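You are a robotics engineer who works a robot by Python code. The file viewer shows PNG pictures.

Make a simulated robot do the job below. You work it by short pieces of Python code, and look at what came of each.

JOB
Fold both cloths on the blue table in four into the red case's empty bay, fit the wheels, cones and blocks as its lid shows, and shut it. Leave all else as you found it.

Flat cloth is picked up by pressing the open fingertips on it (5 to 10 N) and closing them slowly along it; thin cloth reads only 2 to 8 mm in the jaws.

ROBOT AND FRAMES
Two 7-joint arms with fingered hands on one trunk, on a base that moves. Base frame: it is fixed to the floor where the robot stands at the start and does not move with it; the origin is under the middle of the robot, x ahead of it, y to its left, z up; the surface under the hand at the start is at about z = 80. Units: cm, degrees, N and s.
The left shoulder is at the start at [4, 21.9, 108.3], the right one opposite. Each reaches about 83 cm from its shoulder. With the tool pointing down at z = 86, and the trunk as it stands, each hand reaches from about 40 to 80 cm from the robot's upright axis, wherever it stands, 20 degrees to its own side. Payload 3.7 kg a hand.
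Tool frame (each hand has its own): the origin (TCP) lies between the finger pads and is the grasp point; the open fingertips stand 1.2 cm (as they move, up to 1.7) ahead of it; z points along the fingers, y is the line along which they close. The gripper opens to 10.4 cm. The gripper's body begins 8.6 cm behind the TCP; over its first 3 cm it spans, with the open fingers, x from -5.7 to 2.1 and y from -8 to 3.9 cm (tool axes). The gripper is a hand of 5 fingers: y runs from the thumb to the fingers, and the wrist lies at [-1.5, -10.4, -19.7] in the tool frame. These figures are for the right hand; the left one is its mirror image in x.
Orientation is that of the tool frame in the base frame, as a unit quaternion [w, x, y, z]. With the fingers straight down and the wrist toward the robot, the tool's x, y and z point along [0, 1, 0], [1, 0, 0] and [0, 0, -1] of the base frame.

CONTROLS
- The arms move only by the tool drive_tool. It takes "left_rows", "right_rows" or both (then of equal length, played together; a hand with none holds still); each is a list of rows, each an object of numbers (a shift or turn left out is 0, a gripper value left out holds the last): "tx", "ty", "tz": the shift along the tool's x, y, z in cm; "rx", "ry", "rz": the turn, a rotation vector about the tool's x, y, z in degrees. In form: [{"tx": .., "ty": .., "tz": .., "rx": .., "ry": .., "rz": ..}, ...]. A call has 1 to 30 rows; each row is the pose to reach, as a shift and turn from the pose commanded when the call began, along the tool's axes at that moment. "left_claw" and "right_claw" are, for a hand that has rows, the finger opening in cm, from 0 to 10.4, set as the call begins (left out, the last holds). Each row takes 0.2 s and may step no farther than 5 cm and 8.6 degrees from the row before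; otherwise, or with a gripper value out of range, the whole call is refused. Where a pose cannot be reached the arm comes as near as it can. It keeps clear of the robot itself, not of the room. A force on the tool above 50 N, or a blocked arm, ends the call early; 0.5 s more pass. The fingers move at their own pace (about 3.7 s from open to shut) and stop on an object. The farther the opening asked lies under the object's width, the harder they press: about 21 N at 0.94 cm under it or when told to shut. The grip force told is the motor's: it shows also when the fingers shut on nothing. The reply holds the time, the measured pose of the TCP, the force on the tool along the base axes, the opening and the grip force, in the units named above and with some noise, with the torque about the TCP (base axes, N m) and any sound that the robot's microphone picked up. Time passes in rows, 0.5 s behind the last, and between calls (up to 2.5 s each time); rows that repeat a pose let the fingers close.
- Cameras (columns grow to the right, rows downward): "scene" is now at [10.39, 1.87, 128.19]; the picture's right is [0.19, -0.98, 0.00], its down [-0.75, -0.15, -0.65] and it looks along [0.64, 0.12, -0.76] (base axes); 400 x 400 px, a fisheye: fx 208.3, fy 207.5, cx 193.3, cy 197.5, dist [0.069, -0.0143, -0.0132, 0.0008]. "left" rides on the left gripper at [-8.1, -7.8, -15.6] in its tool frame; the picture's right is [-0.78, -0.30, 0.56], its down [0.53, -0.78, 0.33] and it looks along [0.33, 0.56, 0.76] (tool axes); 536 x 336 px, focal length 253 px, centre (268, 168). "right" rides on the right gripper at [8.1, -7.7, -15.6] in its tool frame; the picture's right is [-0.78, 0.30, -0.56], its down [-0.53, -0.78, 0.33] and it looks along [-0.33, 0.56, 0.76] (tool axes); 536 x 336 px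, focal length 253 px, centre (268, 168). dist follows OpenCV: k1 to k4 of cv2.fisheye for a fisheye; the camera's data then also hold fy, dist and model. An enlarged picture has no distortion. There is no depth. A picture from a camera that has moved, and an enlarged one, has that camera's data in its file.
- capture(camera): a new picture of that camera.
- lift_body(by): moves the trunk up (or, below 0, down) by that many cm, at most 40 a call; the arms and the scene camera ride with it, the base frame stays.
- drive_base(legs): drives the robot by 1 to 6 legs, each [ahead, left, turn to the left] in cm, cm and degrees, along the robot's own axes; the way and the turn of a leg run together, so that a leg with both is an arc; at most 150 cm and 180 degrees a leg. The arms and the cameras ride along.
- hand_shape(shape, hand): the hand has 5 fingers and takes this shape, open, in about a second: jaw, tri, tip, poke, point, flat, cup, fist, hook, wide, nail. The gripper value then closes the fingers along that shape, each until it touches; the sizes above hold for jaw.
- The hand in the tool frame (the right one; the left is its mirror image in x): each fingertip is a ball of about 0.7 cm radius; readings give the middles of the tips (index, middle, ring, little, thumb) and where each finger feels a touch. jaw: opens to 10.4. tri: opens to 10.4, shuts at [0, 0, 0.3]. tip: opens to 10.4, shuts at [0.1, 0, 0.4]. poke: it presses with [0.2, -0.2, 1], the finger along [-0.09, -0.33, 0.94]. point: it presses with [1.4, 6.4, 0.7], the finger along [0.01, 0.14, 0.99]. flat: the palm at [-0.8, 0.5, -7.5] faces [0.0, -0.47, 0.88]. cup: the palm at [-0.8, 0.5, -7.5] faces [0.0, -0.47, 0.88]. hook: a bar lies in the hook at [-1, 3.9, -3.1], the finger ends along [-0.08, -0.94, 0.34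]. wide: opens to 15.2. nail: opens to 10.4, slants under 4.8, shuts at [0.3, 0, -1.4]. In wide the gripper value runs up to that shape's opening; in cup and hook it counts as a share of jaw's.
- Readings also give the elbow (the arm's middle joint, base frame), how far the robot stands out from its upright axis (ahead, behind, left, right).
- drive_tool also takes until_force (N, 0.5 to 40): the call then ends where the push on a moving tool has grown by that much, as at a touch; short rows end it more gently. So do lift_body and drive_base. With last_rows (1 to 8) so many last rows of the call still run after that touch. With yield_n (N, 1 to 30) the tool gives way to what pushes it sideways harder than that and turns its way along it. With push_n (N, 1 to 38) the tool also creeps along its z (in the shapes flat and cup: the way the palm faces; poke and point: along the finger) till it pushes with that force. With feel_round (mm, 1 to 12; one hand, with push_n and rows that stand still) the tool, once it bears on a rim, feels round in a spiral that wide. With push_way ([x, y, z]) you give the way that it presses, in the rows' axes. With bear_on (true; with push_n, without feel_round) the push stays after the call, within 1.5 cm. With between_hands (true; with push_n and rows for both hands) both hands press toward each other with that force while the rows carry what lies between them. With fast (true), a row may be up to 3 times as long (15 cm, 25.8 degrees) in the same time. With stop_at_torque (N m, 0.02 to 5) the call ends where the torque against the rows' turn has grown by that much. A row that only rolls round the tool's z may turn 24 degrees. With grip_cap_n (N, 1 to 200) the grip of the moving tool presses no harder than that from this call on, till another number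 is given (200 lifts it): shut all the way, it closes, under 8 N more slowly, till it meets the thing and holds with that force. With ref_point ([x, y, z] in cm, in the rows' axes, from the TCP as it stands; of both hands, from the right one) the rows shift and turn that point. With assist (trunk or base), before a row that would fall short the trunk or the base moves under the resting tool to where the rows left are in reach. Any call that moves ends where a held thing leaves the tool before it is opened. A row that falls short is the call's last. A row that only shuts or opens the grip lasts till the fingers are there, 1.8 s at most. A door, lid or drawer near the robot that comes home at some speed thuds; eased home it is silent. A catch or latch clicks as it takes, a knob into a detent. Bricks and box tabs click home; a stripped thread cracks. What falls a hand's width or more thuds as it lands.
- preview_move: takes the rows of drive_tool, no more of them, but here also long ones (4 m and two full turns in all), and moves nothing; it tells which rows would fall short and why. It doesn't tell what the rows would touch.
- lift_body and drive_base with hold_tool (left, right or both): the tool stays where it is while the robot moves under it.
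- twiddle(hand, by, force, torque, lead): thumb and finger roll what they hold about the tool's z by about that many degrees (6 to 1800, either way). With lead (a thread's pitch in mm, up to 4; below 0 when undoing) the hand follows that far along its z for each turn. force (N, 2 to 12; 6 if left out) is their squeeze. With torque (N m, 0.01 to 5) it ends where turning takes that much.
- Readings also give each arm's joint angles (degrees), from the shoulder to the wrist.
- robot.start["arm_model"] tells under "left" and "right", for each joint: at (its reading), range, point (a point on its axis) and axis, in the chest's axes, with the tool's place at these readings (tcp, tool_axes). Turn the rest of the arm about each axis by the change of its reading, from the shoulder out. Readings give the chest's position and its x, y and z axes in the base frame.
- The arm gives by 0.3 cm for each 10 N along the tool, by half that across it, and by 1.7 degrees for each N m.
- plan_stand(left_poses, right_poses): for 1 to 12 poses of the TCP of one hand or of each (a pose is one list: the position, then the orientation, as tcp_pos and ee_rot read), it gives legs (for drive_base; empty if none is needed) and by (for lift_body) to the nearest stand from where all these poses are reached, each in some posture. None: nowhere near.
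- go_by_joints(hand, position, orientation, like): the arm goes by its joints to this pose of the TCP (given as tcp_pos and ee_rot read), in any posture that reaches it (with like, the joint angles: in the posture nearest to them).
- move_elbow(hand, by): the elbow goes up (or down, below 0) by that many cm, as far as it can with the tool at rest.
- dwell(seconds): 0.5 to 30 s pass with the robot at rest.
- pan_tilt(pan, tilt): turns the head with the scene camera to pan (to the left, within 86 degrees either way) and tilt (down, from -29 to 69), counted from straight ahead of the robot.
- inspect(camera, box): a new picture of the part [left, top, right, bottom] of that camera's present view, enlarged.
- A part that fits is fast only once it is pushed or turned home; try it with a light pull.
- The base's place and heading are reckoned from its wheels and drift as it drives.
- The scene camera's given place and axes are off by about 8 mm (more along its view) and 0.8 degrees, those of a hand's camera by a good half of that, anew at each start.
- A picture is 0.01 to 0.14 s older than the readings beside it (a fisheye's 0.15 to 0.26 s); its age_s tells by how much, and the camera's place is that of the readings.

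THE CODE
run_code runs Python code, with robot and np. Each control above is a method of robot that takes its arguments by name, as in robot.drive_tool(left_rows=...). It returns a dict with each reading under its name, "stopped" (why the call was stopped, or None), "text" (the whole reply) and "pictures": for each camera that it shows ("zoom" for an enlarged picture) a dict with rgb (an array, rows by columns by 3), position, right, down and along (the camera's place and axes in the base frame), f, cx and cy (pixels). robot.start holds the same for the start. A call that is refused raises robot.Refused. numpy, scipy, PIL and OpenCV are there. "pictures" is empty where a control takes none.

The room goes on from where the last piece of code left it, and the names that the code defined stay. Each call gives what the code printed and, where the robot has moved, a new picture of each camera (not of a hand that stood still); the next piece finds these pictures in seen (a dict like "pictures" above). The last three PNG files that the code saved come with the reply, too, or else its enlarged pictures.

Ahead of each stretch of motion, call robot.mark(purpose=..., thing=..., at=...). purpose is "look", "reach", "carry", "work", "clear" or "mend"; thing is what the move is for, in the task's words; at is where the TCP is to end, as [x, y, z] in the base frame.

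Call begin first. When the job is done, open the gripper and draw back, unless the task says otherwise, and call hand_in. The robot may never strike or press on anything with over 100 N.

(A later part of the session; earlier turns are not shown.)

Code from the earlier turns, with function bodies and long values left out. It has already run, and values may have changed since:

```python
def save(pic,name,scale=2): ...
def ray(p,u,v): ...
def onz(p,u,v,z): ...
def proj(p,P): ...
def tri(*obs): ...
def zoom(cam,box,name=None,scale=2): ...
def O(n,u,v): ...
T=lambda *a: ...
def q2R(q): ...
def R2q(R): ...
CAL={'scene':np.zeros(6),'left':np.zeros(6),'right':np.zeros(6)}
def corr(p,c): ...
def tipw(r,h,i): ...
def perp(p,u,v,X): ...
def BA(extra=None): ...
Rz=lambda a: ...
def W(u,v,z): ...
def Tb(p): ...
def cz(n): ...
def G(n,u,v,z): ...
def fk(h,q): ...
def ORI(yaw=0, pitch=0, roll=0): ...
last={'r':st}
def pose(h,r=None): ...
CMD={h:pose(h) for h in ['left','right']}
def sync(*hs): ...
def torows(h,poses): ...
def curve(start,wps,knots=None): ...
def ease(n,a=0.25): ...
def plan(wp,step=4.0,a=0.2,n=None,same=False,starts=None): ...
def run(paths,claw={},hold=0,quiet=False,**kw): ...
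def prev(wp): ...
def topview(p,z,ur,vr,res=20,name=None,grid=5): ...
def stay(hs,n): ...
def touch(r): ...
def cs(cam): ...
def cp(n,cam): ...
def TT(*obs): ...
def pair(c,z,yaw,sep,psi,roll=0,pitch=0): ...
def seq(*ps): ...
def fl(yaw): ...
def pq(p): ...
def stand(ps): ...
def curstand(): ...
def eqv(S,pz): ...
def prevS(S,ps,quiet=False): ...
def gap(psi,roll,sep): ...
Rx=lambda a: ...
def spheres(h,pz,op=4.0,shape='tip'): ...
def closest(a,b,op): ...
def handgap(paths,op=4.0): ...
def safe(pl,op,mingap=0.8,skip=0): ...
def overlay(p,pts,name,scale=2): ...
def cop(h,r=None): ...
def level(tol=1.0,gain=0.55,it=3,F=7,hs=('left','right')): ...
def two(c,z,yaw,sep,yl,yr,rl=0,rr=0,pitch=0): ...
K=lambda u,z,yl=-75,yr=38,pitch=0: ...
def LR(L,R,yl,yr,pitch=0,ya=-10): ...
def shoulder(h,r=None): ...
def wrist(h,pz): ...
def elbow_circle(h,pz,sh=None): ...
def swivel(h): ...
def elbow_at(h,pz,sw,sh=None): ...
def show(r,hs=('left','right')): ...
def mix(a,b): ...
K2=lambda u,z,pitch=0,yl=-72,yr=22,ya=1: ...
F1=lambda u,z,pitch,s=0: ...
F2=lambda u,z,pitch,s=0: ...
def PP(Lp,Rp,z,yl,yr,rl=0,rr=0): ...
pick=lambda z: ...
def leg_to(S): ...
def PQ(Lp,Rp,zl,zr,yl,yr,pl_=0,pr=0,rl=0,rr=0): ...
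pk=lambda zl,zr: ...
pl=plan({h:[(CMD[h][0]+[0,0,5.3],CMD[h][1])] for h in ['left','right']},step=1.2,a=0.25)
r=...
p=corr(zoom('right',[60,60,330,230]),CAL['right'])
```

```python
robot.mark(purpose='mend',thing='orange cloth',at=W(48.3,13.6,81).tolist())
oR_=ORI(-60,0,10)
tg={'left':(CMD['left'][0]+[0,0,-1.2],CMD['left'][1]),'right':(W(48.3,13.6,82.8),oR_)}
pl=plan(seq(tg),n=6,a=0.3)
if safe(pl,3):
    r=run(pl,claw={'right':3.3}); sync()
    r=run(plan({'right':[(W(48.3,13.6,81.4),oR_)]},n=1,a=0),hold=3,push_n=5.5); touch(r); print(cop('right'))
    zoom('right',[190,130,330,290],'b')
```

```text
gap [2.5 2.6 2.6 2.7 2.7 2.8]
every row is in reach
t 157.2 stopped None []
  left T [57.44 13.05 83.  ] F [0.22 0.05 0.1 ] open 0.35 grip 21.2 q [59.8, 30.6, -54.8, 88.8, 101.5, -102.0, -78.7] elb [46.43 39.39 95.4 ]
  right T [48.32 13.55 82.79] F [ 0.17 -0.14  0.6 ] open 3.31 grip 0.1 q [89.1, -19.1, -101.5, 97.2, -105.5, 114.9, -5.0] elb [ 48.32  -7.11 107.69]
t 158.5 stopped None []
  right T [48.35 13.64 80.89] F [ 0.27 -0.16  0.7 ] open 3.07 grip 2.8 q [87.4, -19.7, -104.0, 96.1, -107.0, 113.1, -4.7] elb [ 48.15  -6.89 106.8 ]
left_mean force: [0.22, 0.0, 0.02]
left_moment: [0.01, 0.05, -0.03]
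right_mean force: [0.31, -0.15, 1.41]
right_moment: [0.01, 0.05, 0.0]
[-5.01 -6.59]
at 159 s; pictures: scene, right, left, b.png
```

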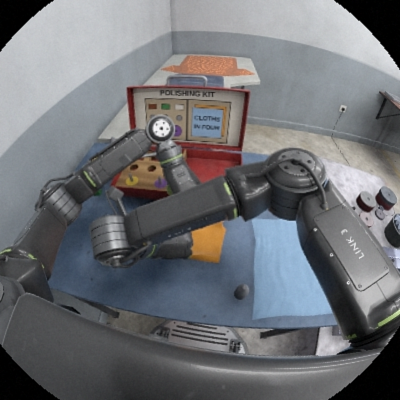

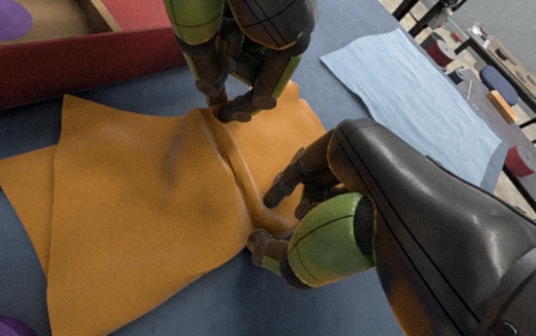

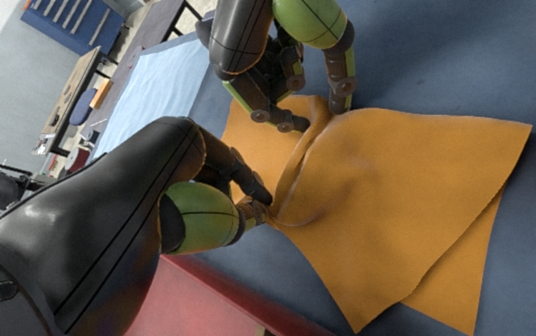

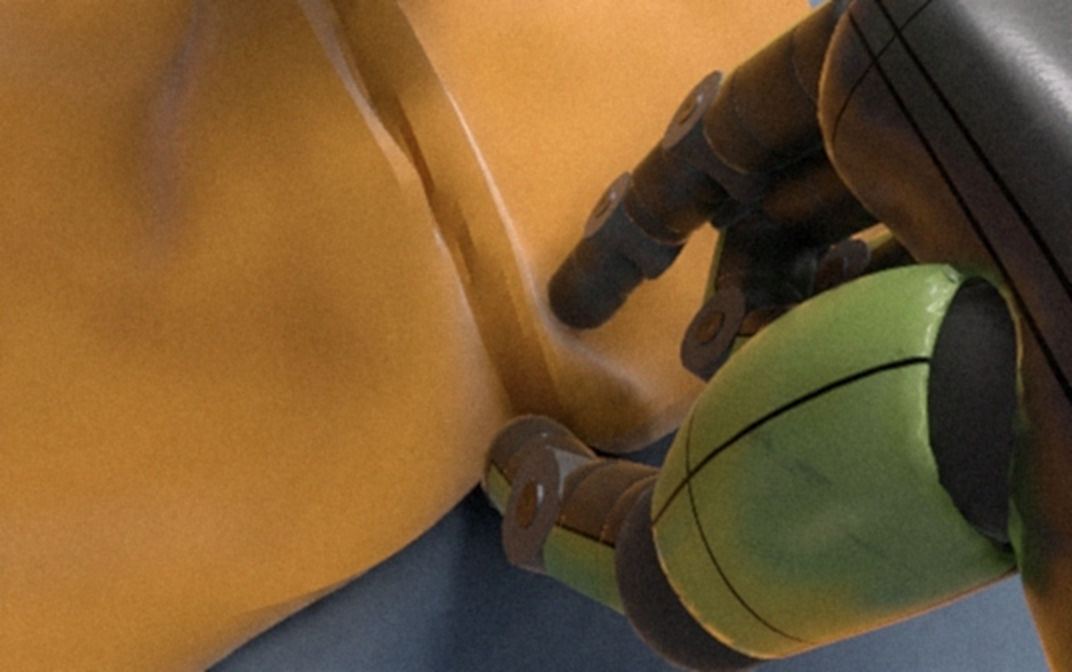

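```python
r=run(stay(['right'],8),claw={'right':0},push_n=4); print([r['right_fingertips'][i] for i in (0,4)])
zoom('right',[190,130,330,290],'c')
if np.linalg.norm(np.array(r['right_fingertips'][0])-r['right_fingertips'][4])<1.6:
    tg={'left':(W(57.2,13.0,87),CMD['left'][1]),'right':(W(48.4,13.4,86.8),ORI(-57,0,10))}
    pl=plan(seq(tg),step=1.2,a=0.25)
    if safe(pl,0):
        robot.mark(purpose='work',thing='orange cloth',at=W(48.4,13.4,95).tolist())
        r=run(pl); sync(); zoom('left',[190,140,480,336],'a');zoom('right',[0,40,330,336],'b');
```

```text
t 161.4 stopped None []
  right T [48.41 13.72 80.8 ] F [-0.18  0.55  6.1 ] open 0.99 grip 21.3 q [87.4, -19.7, -104.2, 95.8, -107.2, 112.9, -4.8] elb [ 48.07  -6.86 106.78]
[[0.22, 0.72, 0.19], [0.07, -0.81, 0.04]]
gap [3.8 3.6 3.5 3.4 3.2 3.2 3.2]
every row is in reach
t 163.3 stopped None []
  left T [57.21 12.99 86.97] F [-0.05  0.22  0.1 ] open 0.35 grip 20.9 q [65.5, 31.8, -56.8, 90.4, 107.0, -102.1, -75.2] elb [47.35 39.88 98.1 ]
  right T [48.38 13.39 86.63] F [ 0.39 -0.09  0.4 ] open 0.93 grip 9.6 q [94.3, -17.8, -97.7, 100.4, -102.4, 115.9, -7.5] elb [ 48.44  -7.78 110.7 ]
at 163 s; pictures: scene, right, left, c.png, a.png, b.png
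```

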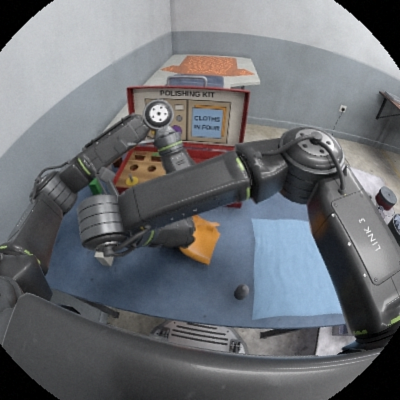

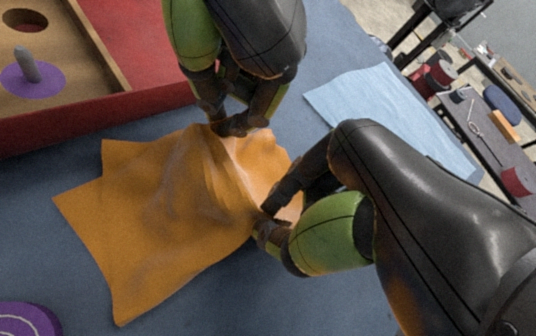

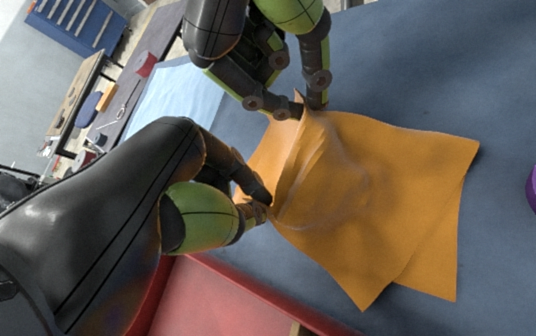

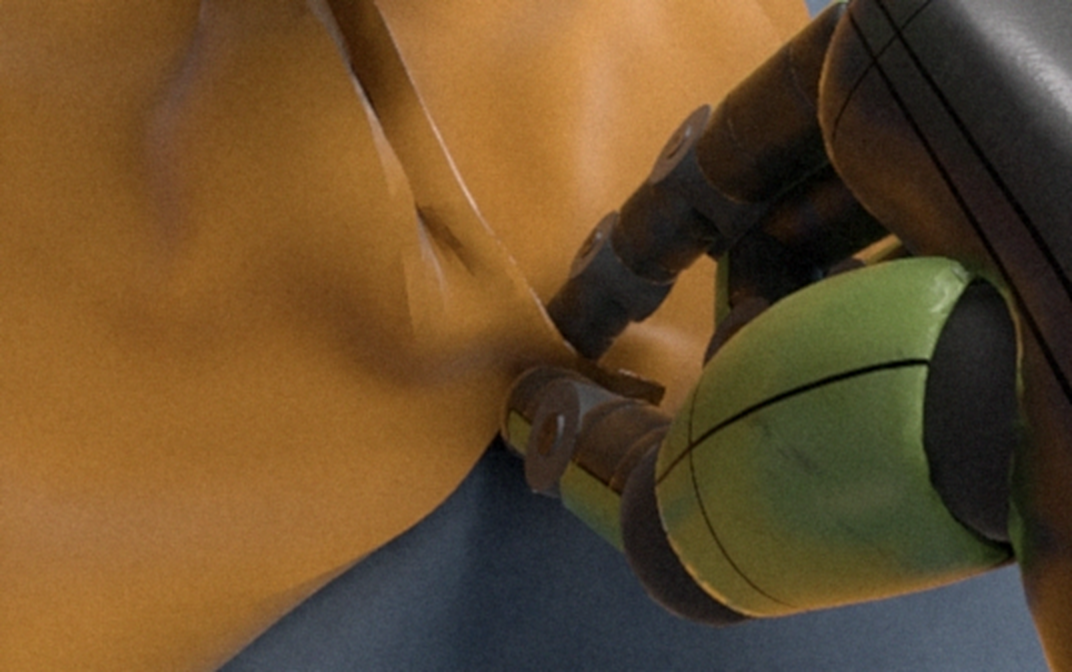

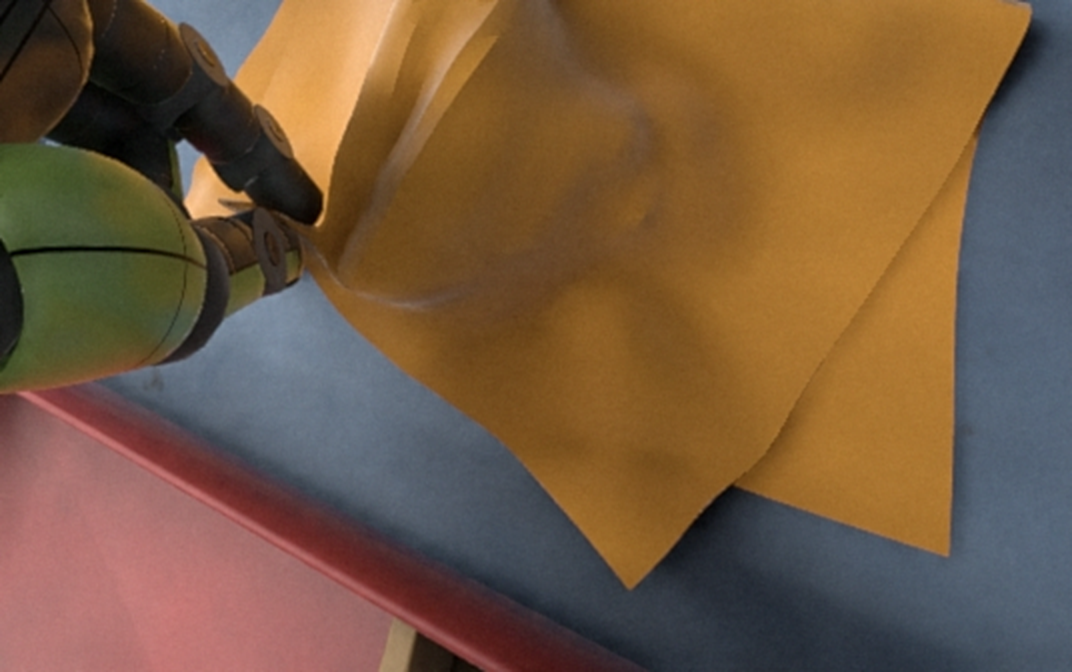

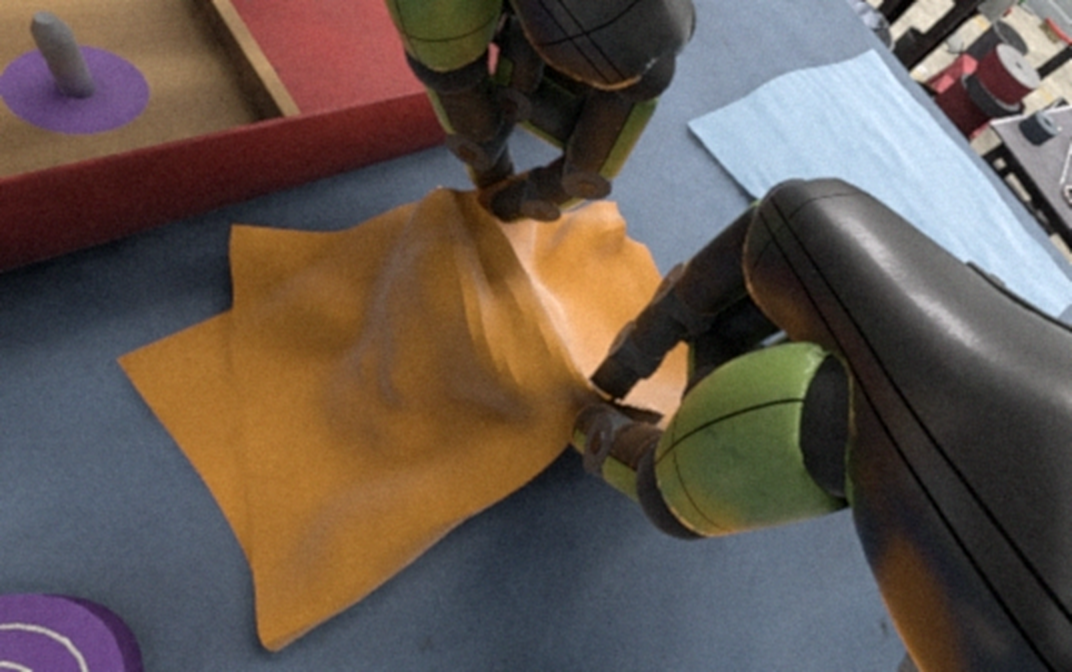

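```python
for nm,A,B in [('top corner L',(364,311),(102,139)),('bottom corner L',(456,302),(52,199)),('fold L',(479,142),(120,326))]:
    print(nm,TT((cs('left'),*A),(cs('right'),*B)))
p=corr(zoom('left',[190,140,400,336]),CAL['left'])
overlay(p,[W(u,v,80.2) for v in np.arange(4,25.1,2.0) for u in (58.75,57,55)],'a');zoom('scene',[170,200,235,275],'c');
```

```text
top corner L (array([61.09, 19.43, 82.13]), [0.13, 0.13])
bottom corner L (array([58.54, 24.09, 80.56]), [0.14, 0.14])
fold L (array([48.23, 24.  , 81.89]), [0.12, 0.12])
at 163 s; pictures: a.png, c.png
```

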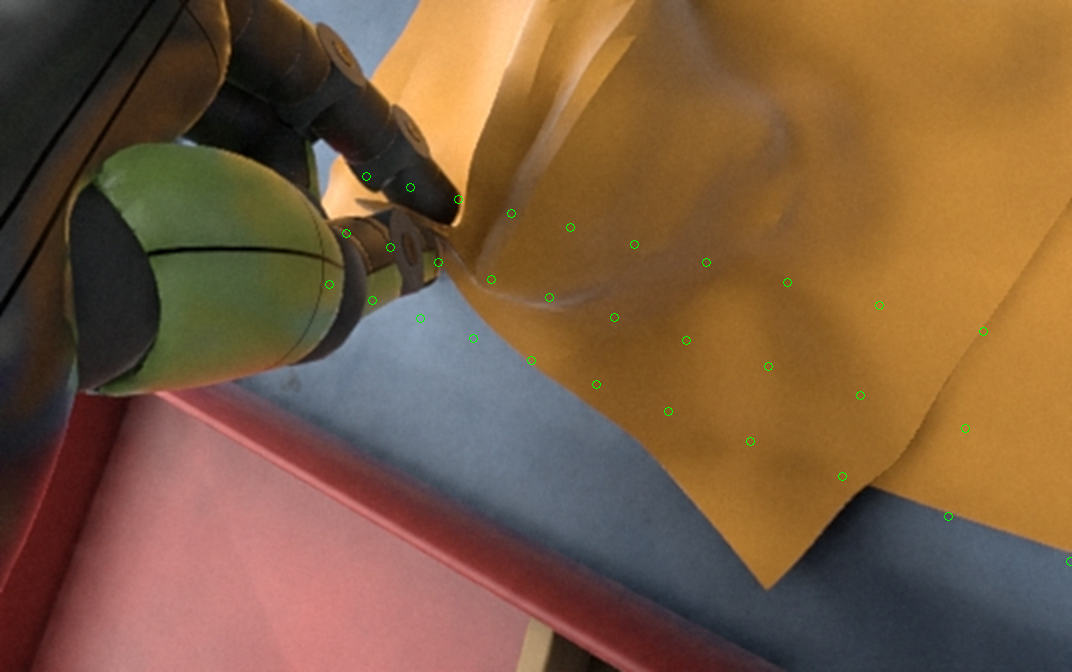

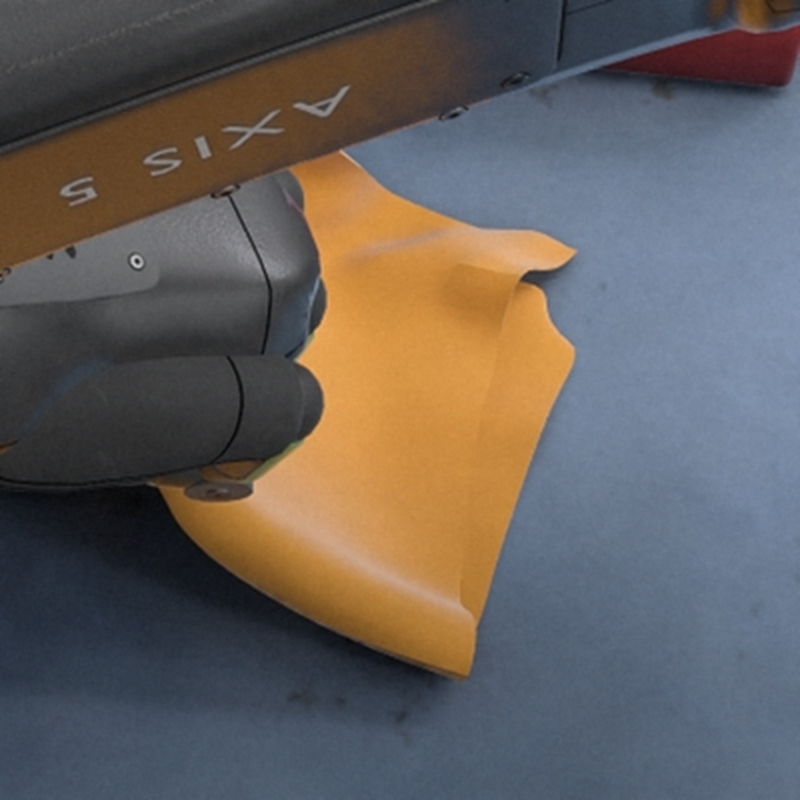

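```python
tg={'left':(W(54.4,14.2,82.5),ORI(-135)),'right':(W(45.9,13.2,82.2),ORI(-48,0,10))}
pl=plan(seq(tg),step=1.2,a=0.25)
if safe(pl,3):
    robot.mark(purpose='mend',thing='orange cloth',at=tg['left'][0].tolist())
    r=run(pl); sync()
    p2=plan({'left':[(W(55,14,85.5),ORI(-140))]},n=3,a=0.3)
    r=run({'left':[CMD['left']]*3+p2['left']},claw={'left':3}); sync()
    zoom('left',[190,130,480,336],'a');zoom('right',[0,40,330,336],'b'); topview(cs('left'),80.3,(42,66),(-4,30),res=28,name='tv1')
```

```text
gap [2.4 2.3 2.2 2.1 2.1 2.  2. ]
every row is in reach
t 165.1 stopped None []
  left T [54.39 14.18 82.53] F [ 0.49 -0.11 -0.1 ] open 0.35 grip 21.0 q [58.3, 37.2, -57.4, 98.9, 103.2, -96.0, -73.6] elb [44.67 42.54 95.71]
  right T [45.9  13.16 82.2 ] F [ 0.25 -0.26  0.6 ] open 0.93 grip 9.8 q [87.0, -17.3, -102.0, 106.9, -112.0, 115.2, -9.3] elb [ 48.49  -8.09 106.7 ]
t 167.3 stopped None []
  left T [55.02 14.01 85.52] F [ 0.12  0.08 -0.1 ] open 3.07 grip 0.0 q [62.4, 34.8, -56.7, 96.6, 106.1, -101.3, -75.2] elb [46.16 41.38 97.09]
at 167 s; pictures: scene, right, left, a.png, b.png, tv1.png
```

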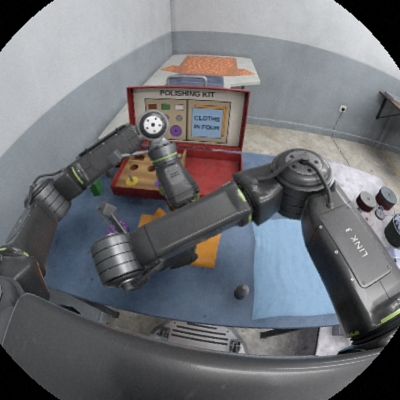

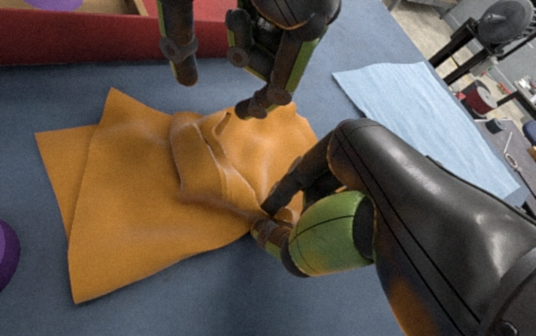

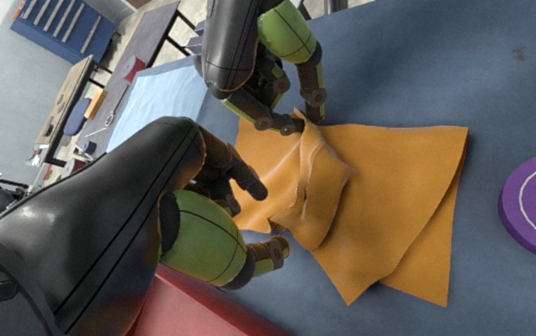

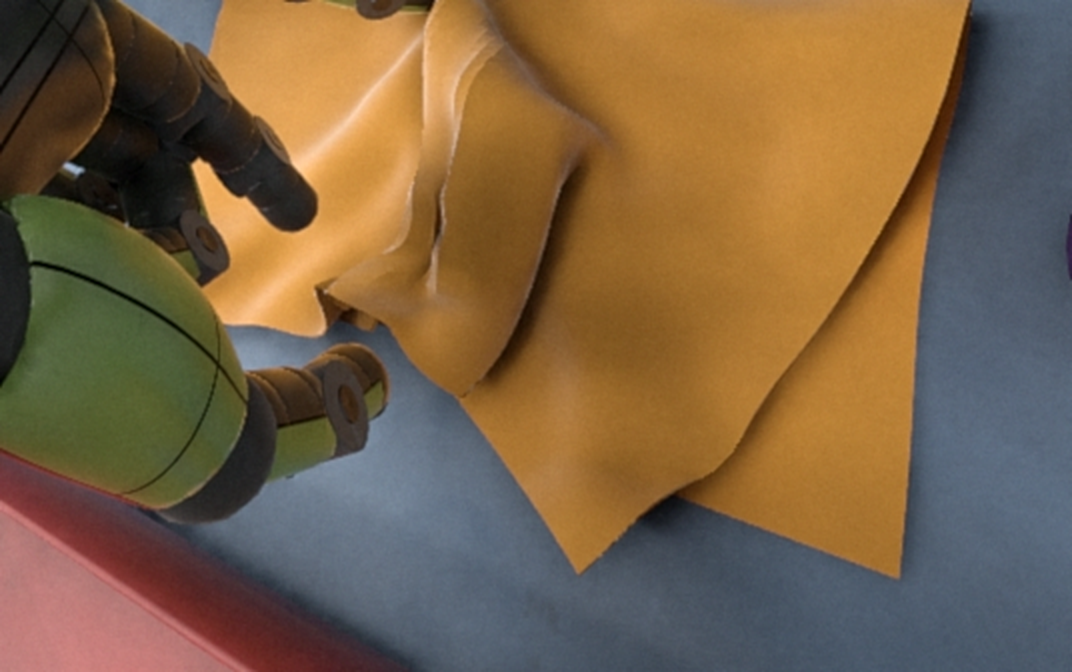

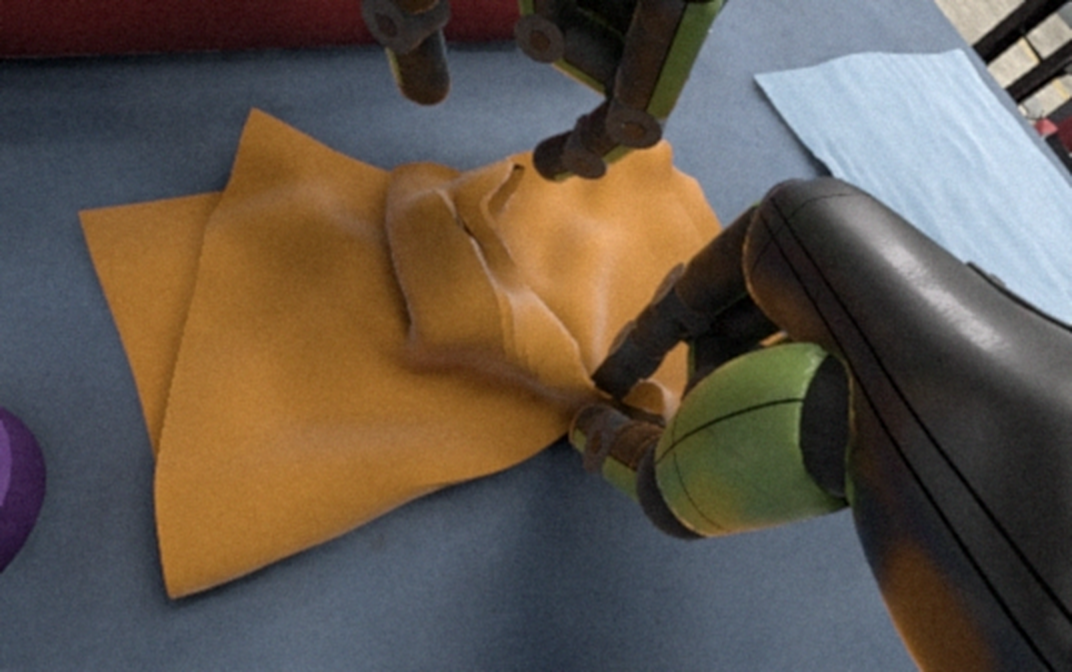

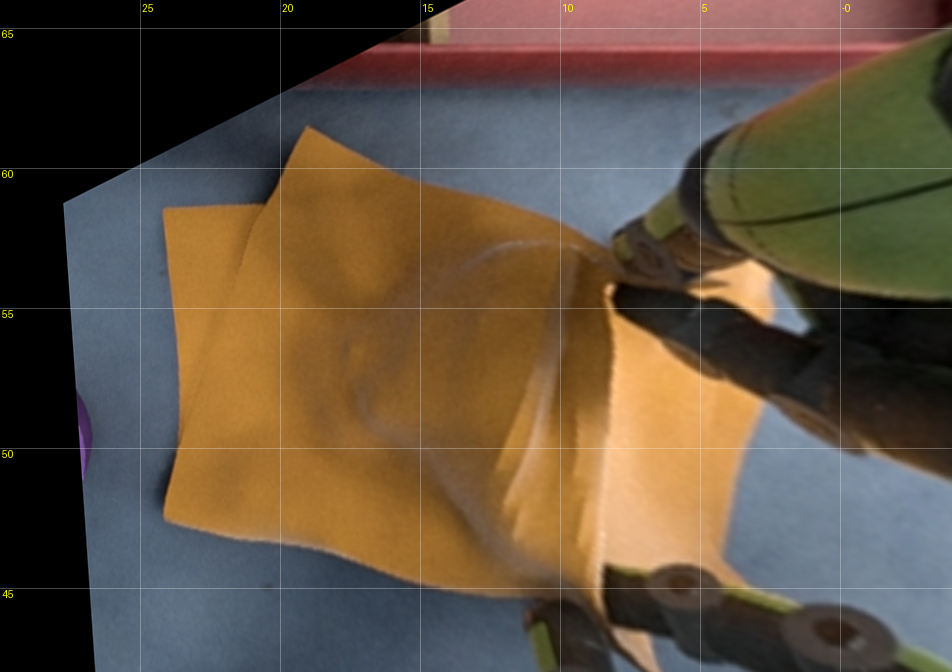

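```python
zoom('left',[250,190,330,260],'a');zoom('right',[160,80,260,170],'b');topview(cs('left'),80.3,(42,66),(-4,30),res=28,name='tv1');
```

```text
at 167 s; pictures: a.png, b.png, tv1.png
```

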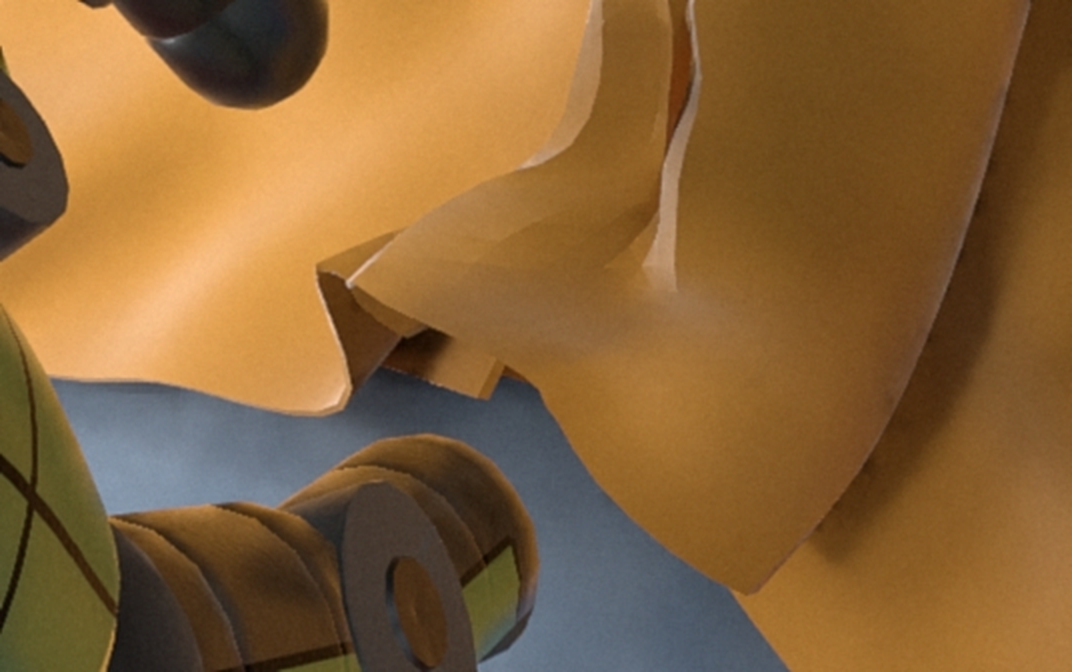

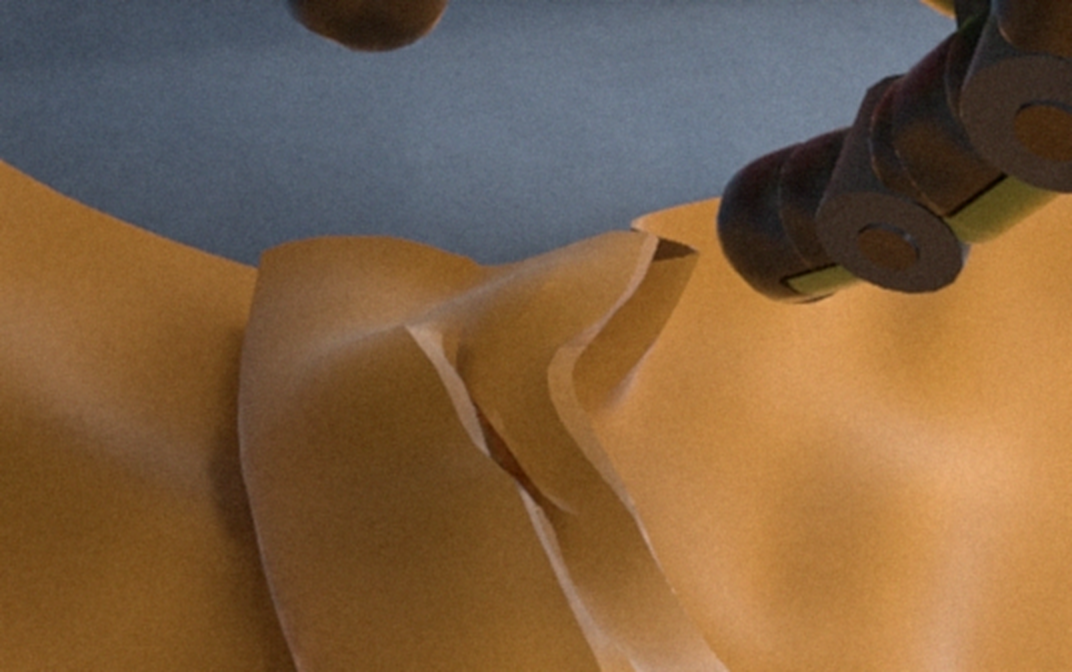

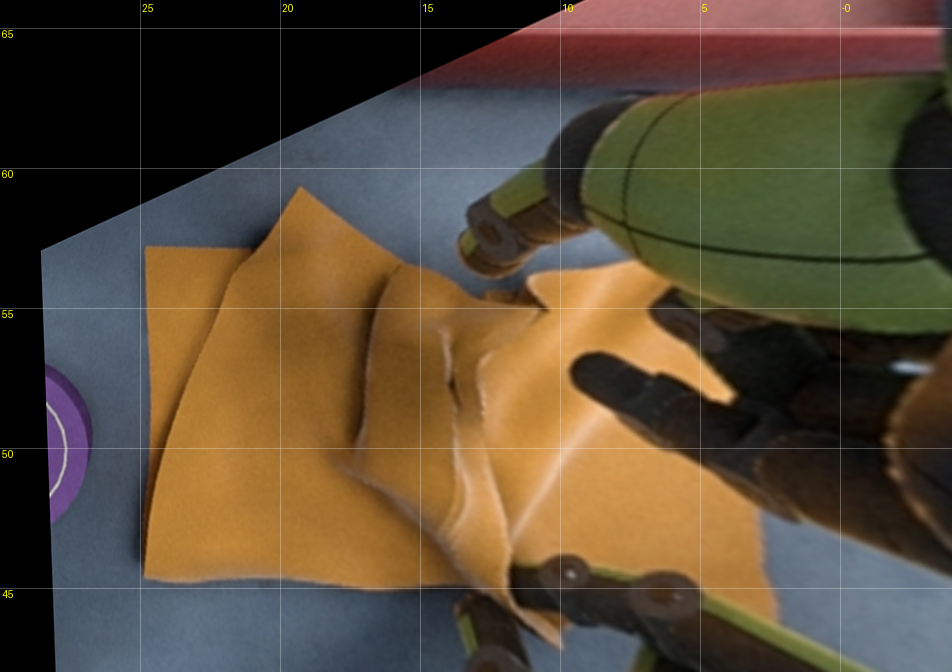

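```python
robot.mark(purpose='mend',thing='orange cloth',at=W(57,3,81).tolist())
up=PP((60,19),(54,2),90,-90,-5,0,3)
pl=plan(seq({'left':(W(57,15.5,88),ORI(-128)),'right':(W(47,11.5,87),ORI(-38,0,8))},up),step=2.5,a=0.25,same=True)
if safe(pl,3):
    r=run({h:[CMD[h]]*3+pl[h] for h in pl},claw={'right':3}); sync()
    r=robot.drive_base(legs=[leg_to((4,0,-3))],hold_tool='both'); last['r']=r; sync(); show(r); print(curstand())
    zoom('scene',[120,165,250,270],'c'); topview(cp('c','scene'),80.5,(38,66),(-6,30),res=26,name='tv1')
```

```text
gap [ 3.1  3.7  4.3  5.1  6.1  7.3  8.7 10.2 11.3 11.7]
every row is in reach
t 171.0 stopped None []
  left T [59.98 18.99 89.95] F [0.01 0.51 0.1 ] open 3.07 grip 0.0 q [61.6, 50.7, -49.2, 104.4, 100.2, -82.4, -38.9] elb [41.37 48.5  99.71]
  right T [53.96  1.91 90.05] F [ 0.17 -0.14  0.2 ] open 2.93 grip 0.0 q [104.3, 19.7, -100.6, 127.6, -118.6, 87.9, -66.6] elb [ 47.41 -28.24 115.89]
t 174.6 stopped None []
  left T [59.86 18.81 89.97] F [0.  0.  0.2] open 3.07 grip 0.0 q [70.8, 38.5, -50.4, 68.7, 98.0, -91.2, -60.1] elb [ 34.63  38.84 101.4 ]
  right T [53.84  1.79 89.97] F [ 0.01 -0.41  0.3 ] open 2.93 grip 0.1 q [101.5, 11.6, -100.9, 99.2, -118.1, 78.2, -83.6] elb [ 37.2  -28.22 114.61]
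[  3.89  -0.17  -3.1  108.62]
at 175 s; pictures: scene, right, left, c.png, tv1.png
```

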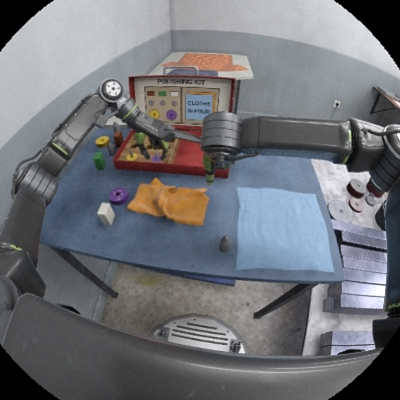

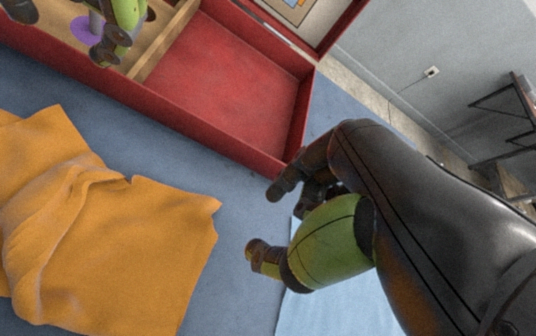

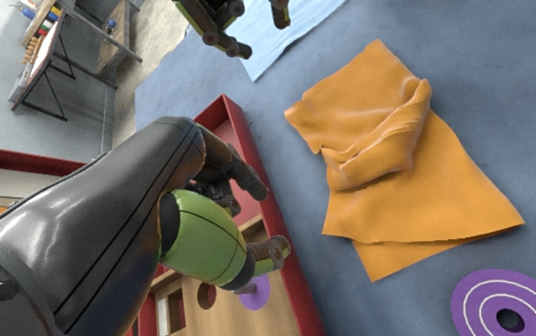

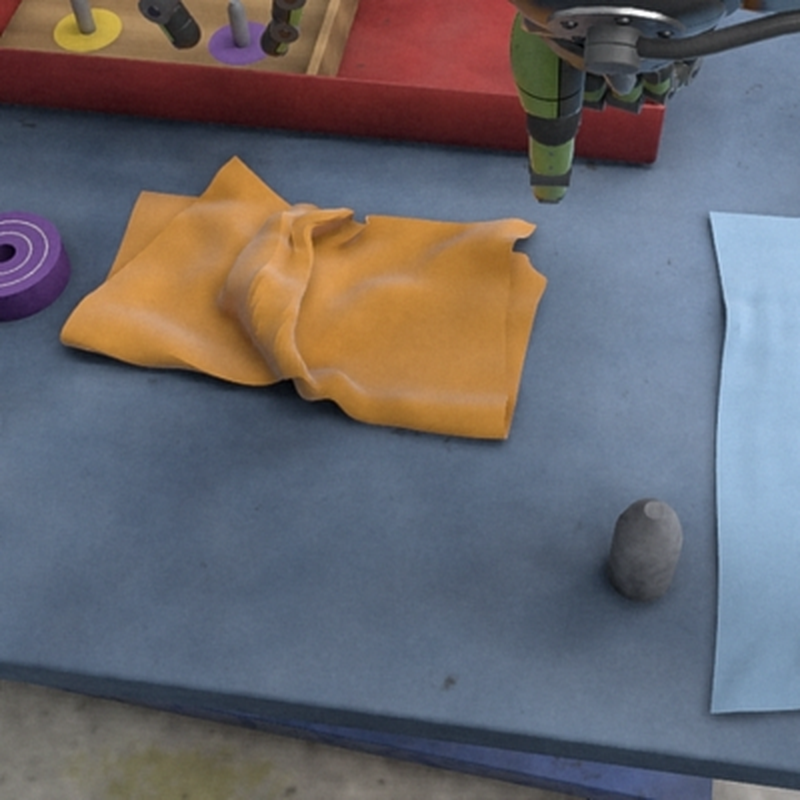

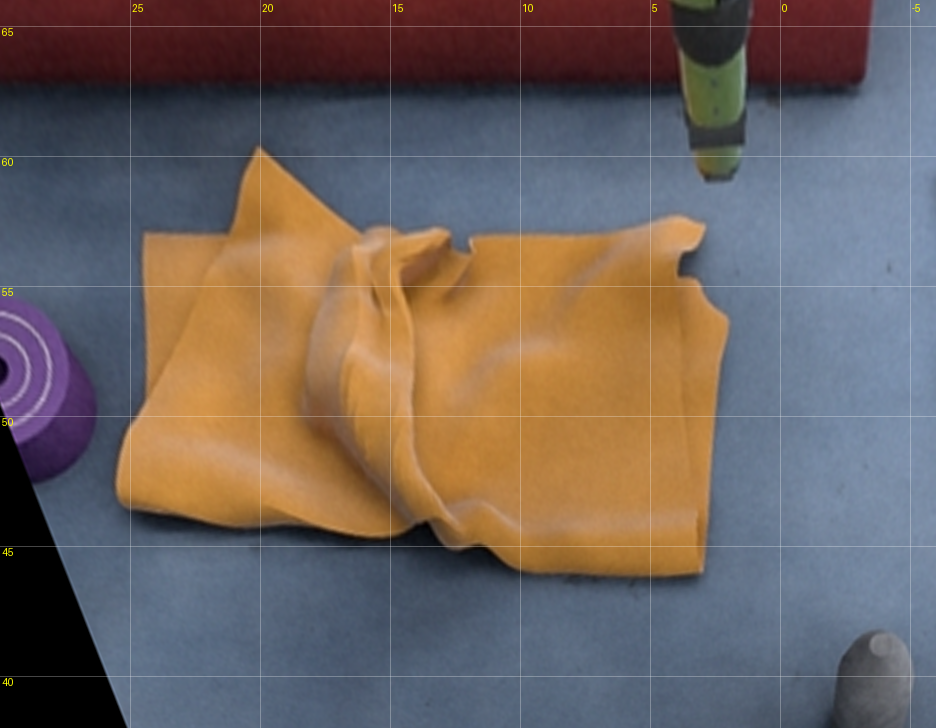

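```python
print(TT((cs('left'),322,233),(cs('right'),59,104)),TT((cs('left'),285,113),(cs('right'),222,204)))
def press(tg,F=5,zoff=0.0,tol=1.4):
    hs=tuple(tg)
    r=run(plan({h:[tg[h]] for h in hs},n=1,a=0),hold=3,push_n=F)
    for i in range(3):
        Fz={h:last['r'][h+'_force'][2] for h in hs}; c={h:(cop(h)[1] if Fz[h]>2.2 else 0) for h in hs}; print('cop',c,Fz)
        if all(abs(x)<tol for x in c.values()) and min(Fz.values())>2.2: return True
        if i==2: return False
        run({h:[(CMD[h][0],CMD[h][1]@Rx(-0.55*np.clip(c[h],-3,3)))]*2 for h in hs},push_n=F)
def tipsgap(h,r=None):
    r=r or last['r']; return round(float(np.linalg.norm(np.array(r[h+'_fingertips'][0])-r[h+'_fingertips'][4])),2)
pk=lambda zl,zr: PQ((56.7,19.5),(54.6,5.3),zl,zr,-25,8,0,-0.5,-8,6)
pl=plan(seq(PQ((57.3,19.6),(54.6,4.5),86,86,-35,6,0,0,-8,6),pk(83,83)),step=2,a=0.3,same=True)
if safe(pl,2.8):
    robot.mark(purpose='mend',thing='orange cloth',at=W(54.6,5.3,81).tolist())
    r=run(pl,claw={'left':2.6,'right':2.6}); sync()
    pts=[]
    for h in ['left','right']:
        for i in (0,4):
            X=tipw(last['r'],h,i); X2=X.copy(); X2[2]=80.3; pts+=[X2]
    overlay(corr(zoom('right',[170,130,340,290]),CAL['right']),pts,'a');overlay(corr(zoom('left',[200,130,370,290]),CAL['left']),pts,'b')
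```

```text
(array([59.06, 19.32, 82.06]), [0.03, 0.03]) (array([57.37,  2.76, 80.58]), [0.05, 0.05])
gap [11.8 11.7 11.5 11.2 10.   8.7  7.4  6.1  4.9  3.6  2.8  2.6]
every row is in reach
t 177.4 stopped None []
  left T [56.66 19.55 82.99] F [ 0.15 -0.24  0.4 ] open 2.58 grip 0.1 q [52.8, 55.7, -52.1, 103.9, 66.6, -62.5, 21.5] elb [26.28 46.01 97.99]
  right T [54.58  5.28 82.99] F [ 0.37 -0.18  0.3 ] open 2.58 grip 0.1 q [92.9, 10.0, -104.4, 94.0, -125.6, 63.3, -92.0] elb [ 37.86 -27.45 109.69]
at 177 s; pictures: scene, right, left, a.png, b.png
```

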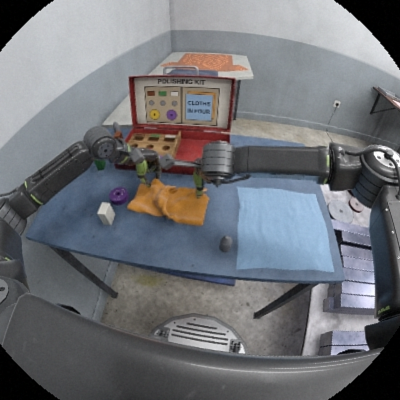

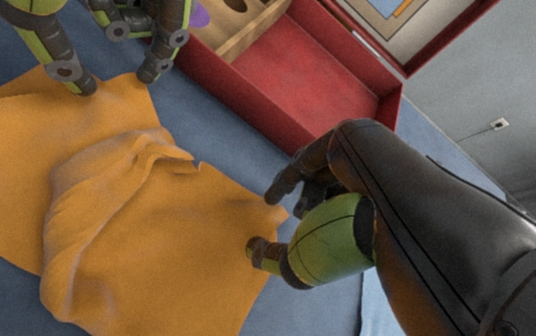

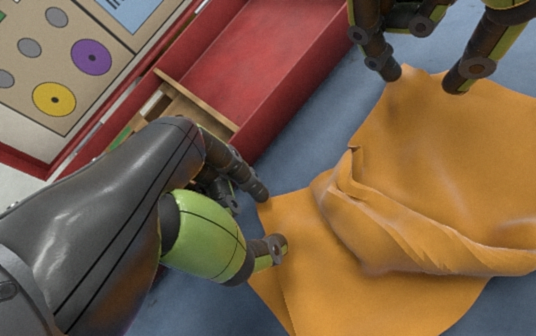

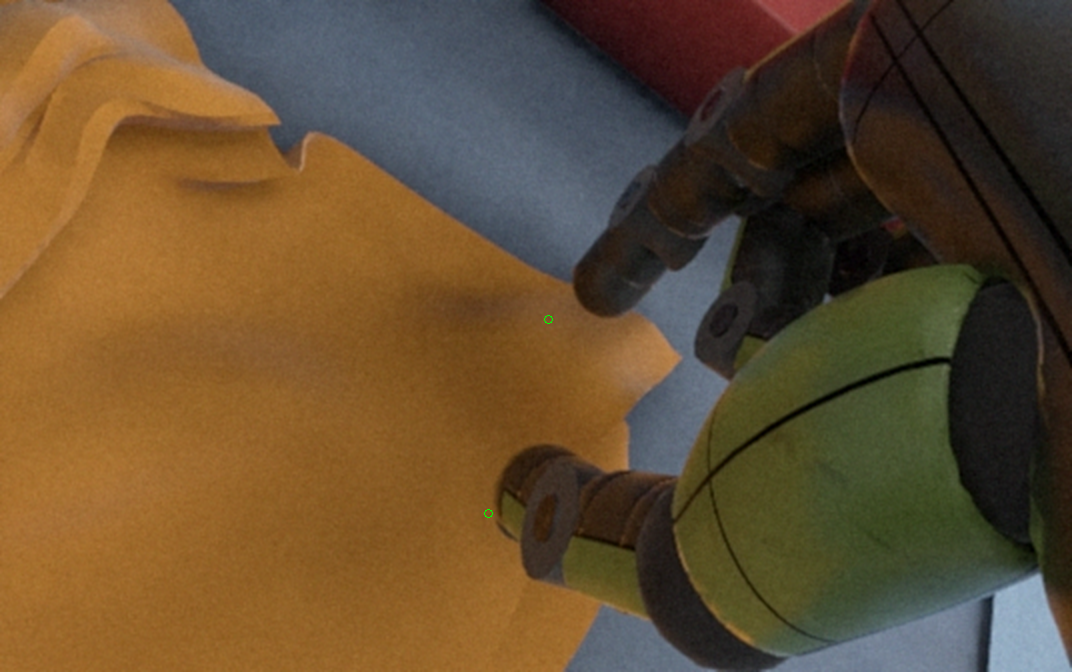

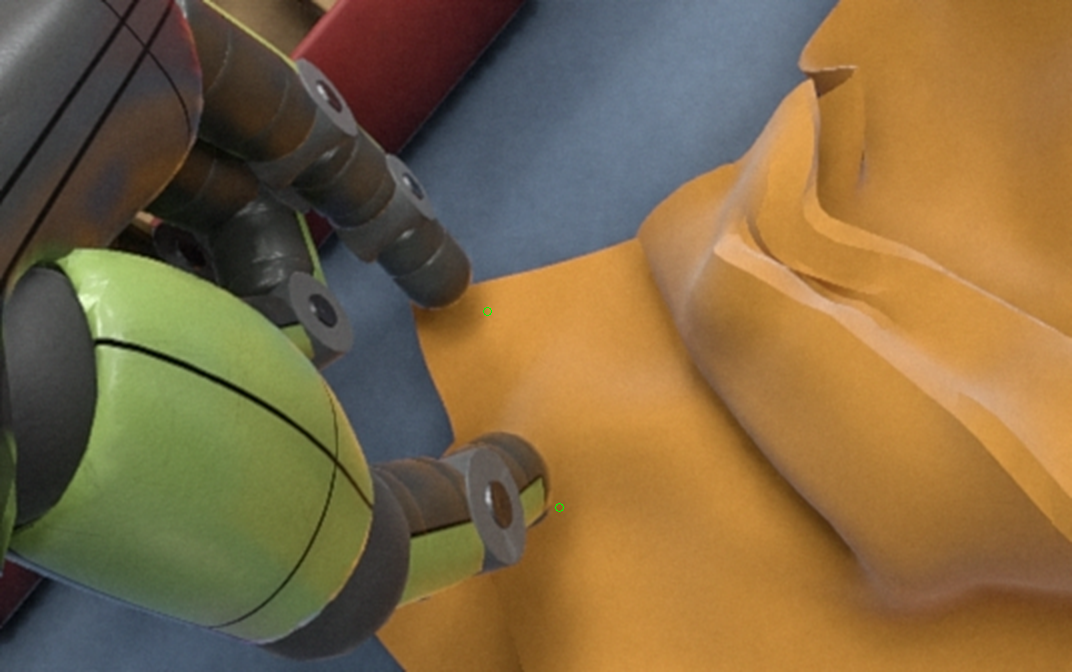

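```python
ok=press(PQ((56.5,19.6),(54.6,4.95),81.8,81.35,-25,8,0,-0.5,-8,6),F=5)
if ok:
    r=run(stay(['left','right'],8),claw={'left':0,'right':0},push_n=5); print(tipsgap('left'),tipsgap('right'))
    zoom('right',[190,150,330,290],'a');zoom('left',[200,150,340,290],'b')
```

```text
t 178.9 stopped None []
  left T [56.56 19.54 81.39] F [-0.41  0.91  5.9 ] open 2.73 grip 0.0 q [51.2, 55.3, -52.8, 103.3, 65.0, -61.1, 21.3] elb [26.13 45.83 97.39]
  right T [54.62  5.1  80.96] F [-0.61 -0.89  3.9 ] open 2.93 grip 5.2 q [90.8, 9.9, -105.8, 93.0, -128.0, 61.9, -91.2] elb [ 37.85 -27.45 108.51]
cop {'left': np.float64(-2.55578052732157), 'right': np.float64(-2.129453593870764)} {'left': 5.9, 'right': 3.9}
t 179.8 stopped None []
  left T [56.58 19.54 81.36] F [0.91 0.41 4.  ] open 2.78 grip 0.2 q [51.9, 54.8, -53.0, 102.5, 66.0, -62.2, 20.4] elb [26.4  45.68 97.5 ]
  right T [54.57  5.09 80.84] F [-0.1   0.02  3.7 ] open 2.23 grip 1.4 q [90.7, 9.8, -105.6, 92.4, -126.6, 61.8, -92.2] elb [ 37.9  -27.35 108.5 ]
cop {'left': np.float64(-1.8583807441873044), 'right': np.float64(-0.1969578260774876)} {'left': 4.0, 'right': 3.7}
t 180.8 stopped None []
  left T [56.58 19.46 81.42] F [ 0.1  -0.02  5.  ] open 2.61 grip 0.0 q [52.4, 54.2, -53.2, 102.0, 66.1, -63.2, 20.4] elb [26.69 45.49 97.49]
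  right T [54.62  5.1  80.97] F [-0.04 -0.2   5.8 ] open 2.06 grip 0.3 q [90.8, 9.7, -105.5, 92.0, -125.9, 61.7, -92.8] elb [ 37.9  -27.35 108.5 ]
cop {'left': np.float64(1.5941959774703345), 'right': np.float64(-0.819384254192837)} {'left': 5.0, 'right': 5.8}
at 181 s; pictures: scene, right, left
```

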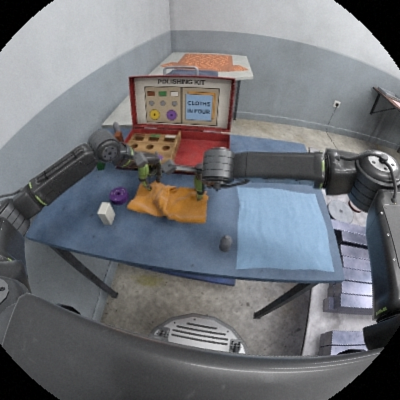

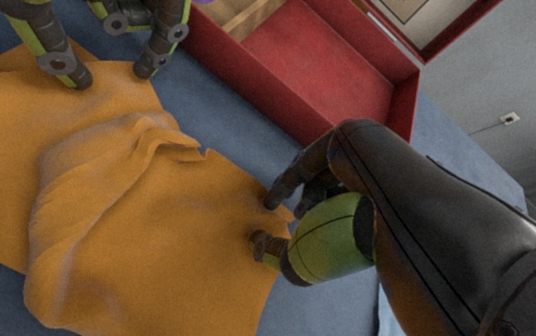

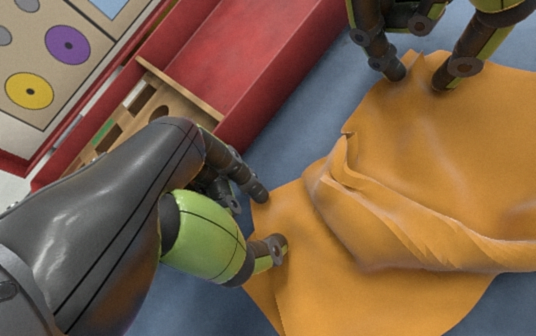

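```python
r=run({'left':[(CMD['left'][0],CMD['left'][1]@Rx(-0.5))]*8,'right':[CMD['right']]*8},claw={'left':0,'right':0},push_n=5); print(tipsgap('left'),tipsgap('right'))
zoom('right',[190,150,330,290],'a');zoom('left',[200,150,340,290],'b');
```

```text
t 182.9 stopped None []
  left T [56.47 19.5  81.43] F [-0.53 -0.09  4.9 ] open 0.0 grip 21.0 q [52.3, 54.4, -53.1, 102.2, 66.2, -63.1, 20.5] elb [26.58 45.53 97.49]
  right T [54.58  5.15 80.8 ] F [-0.4  0.5  5.9] open 1.04 grip 21.4 q [90.7, 9.6, -105.5, 91.8, -125.9, 61.6, -92.8] elb [ 37.9  -27.24 108.5 ]
1.24 1.48
at 183 s; pictures: scene, right, left, a.png, b.png
```

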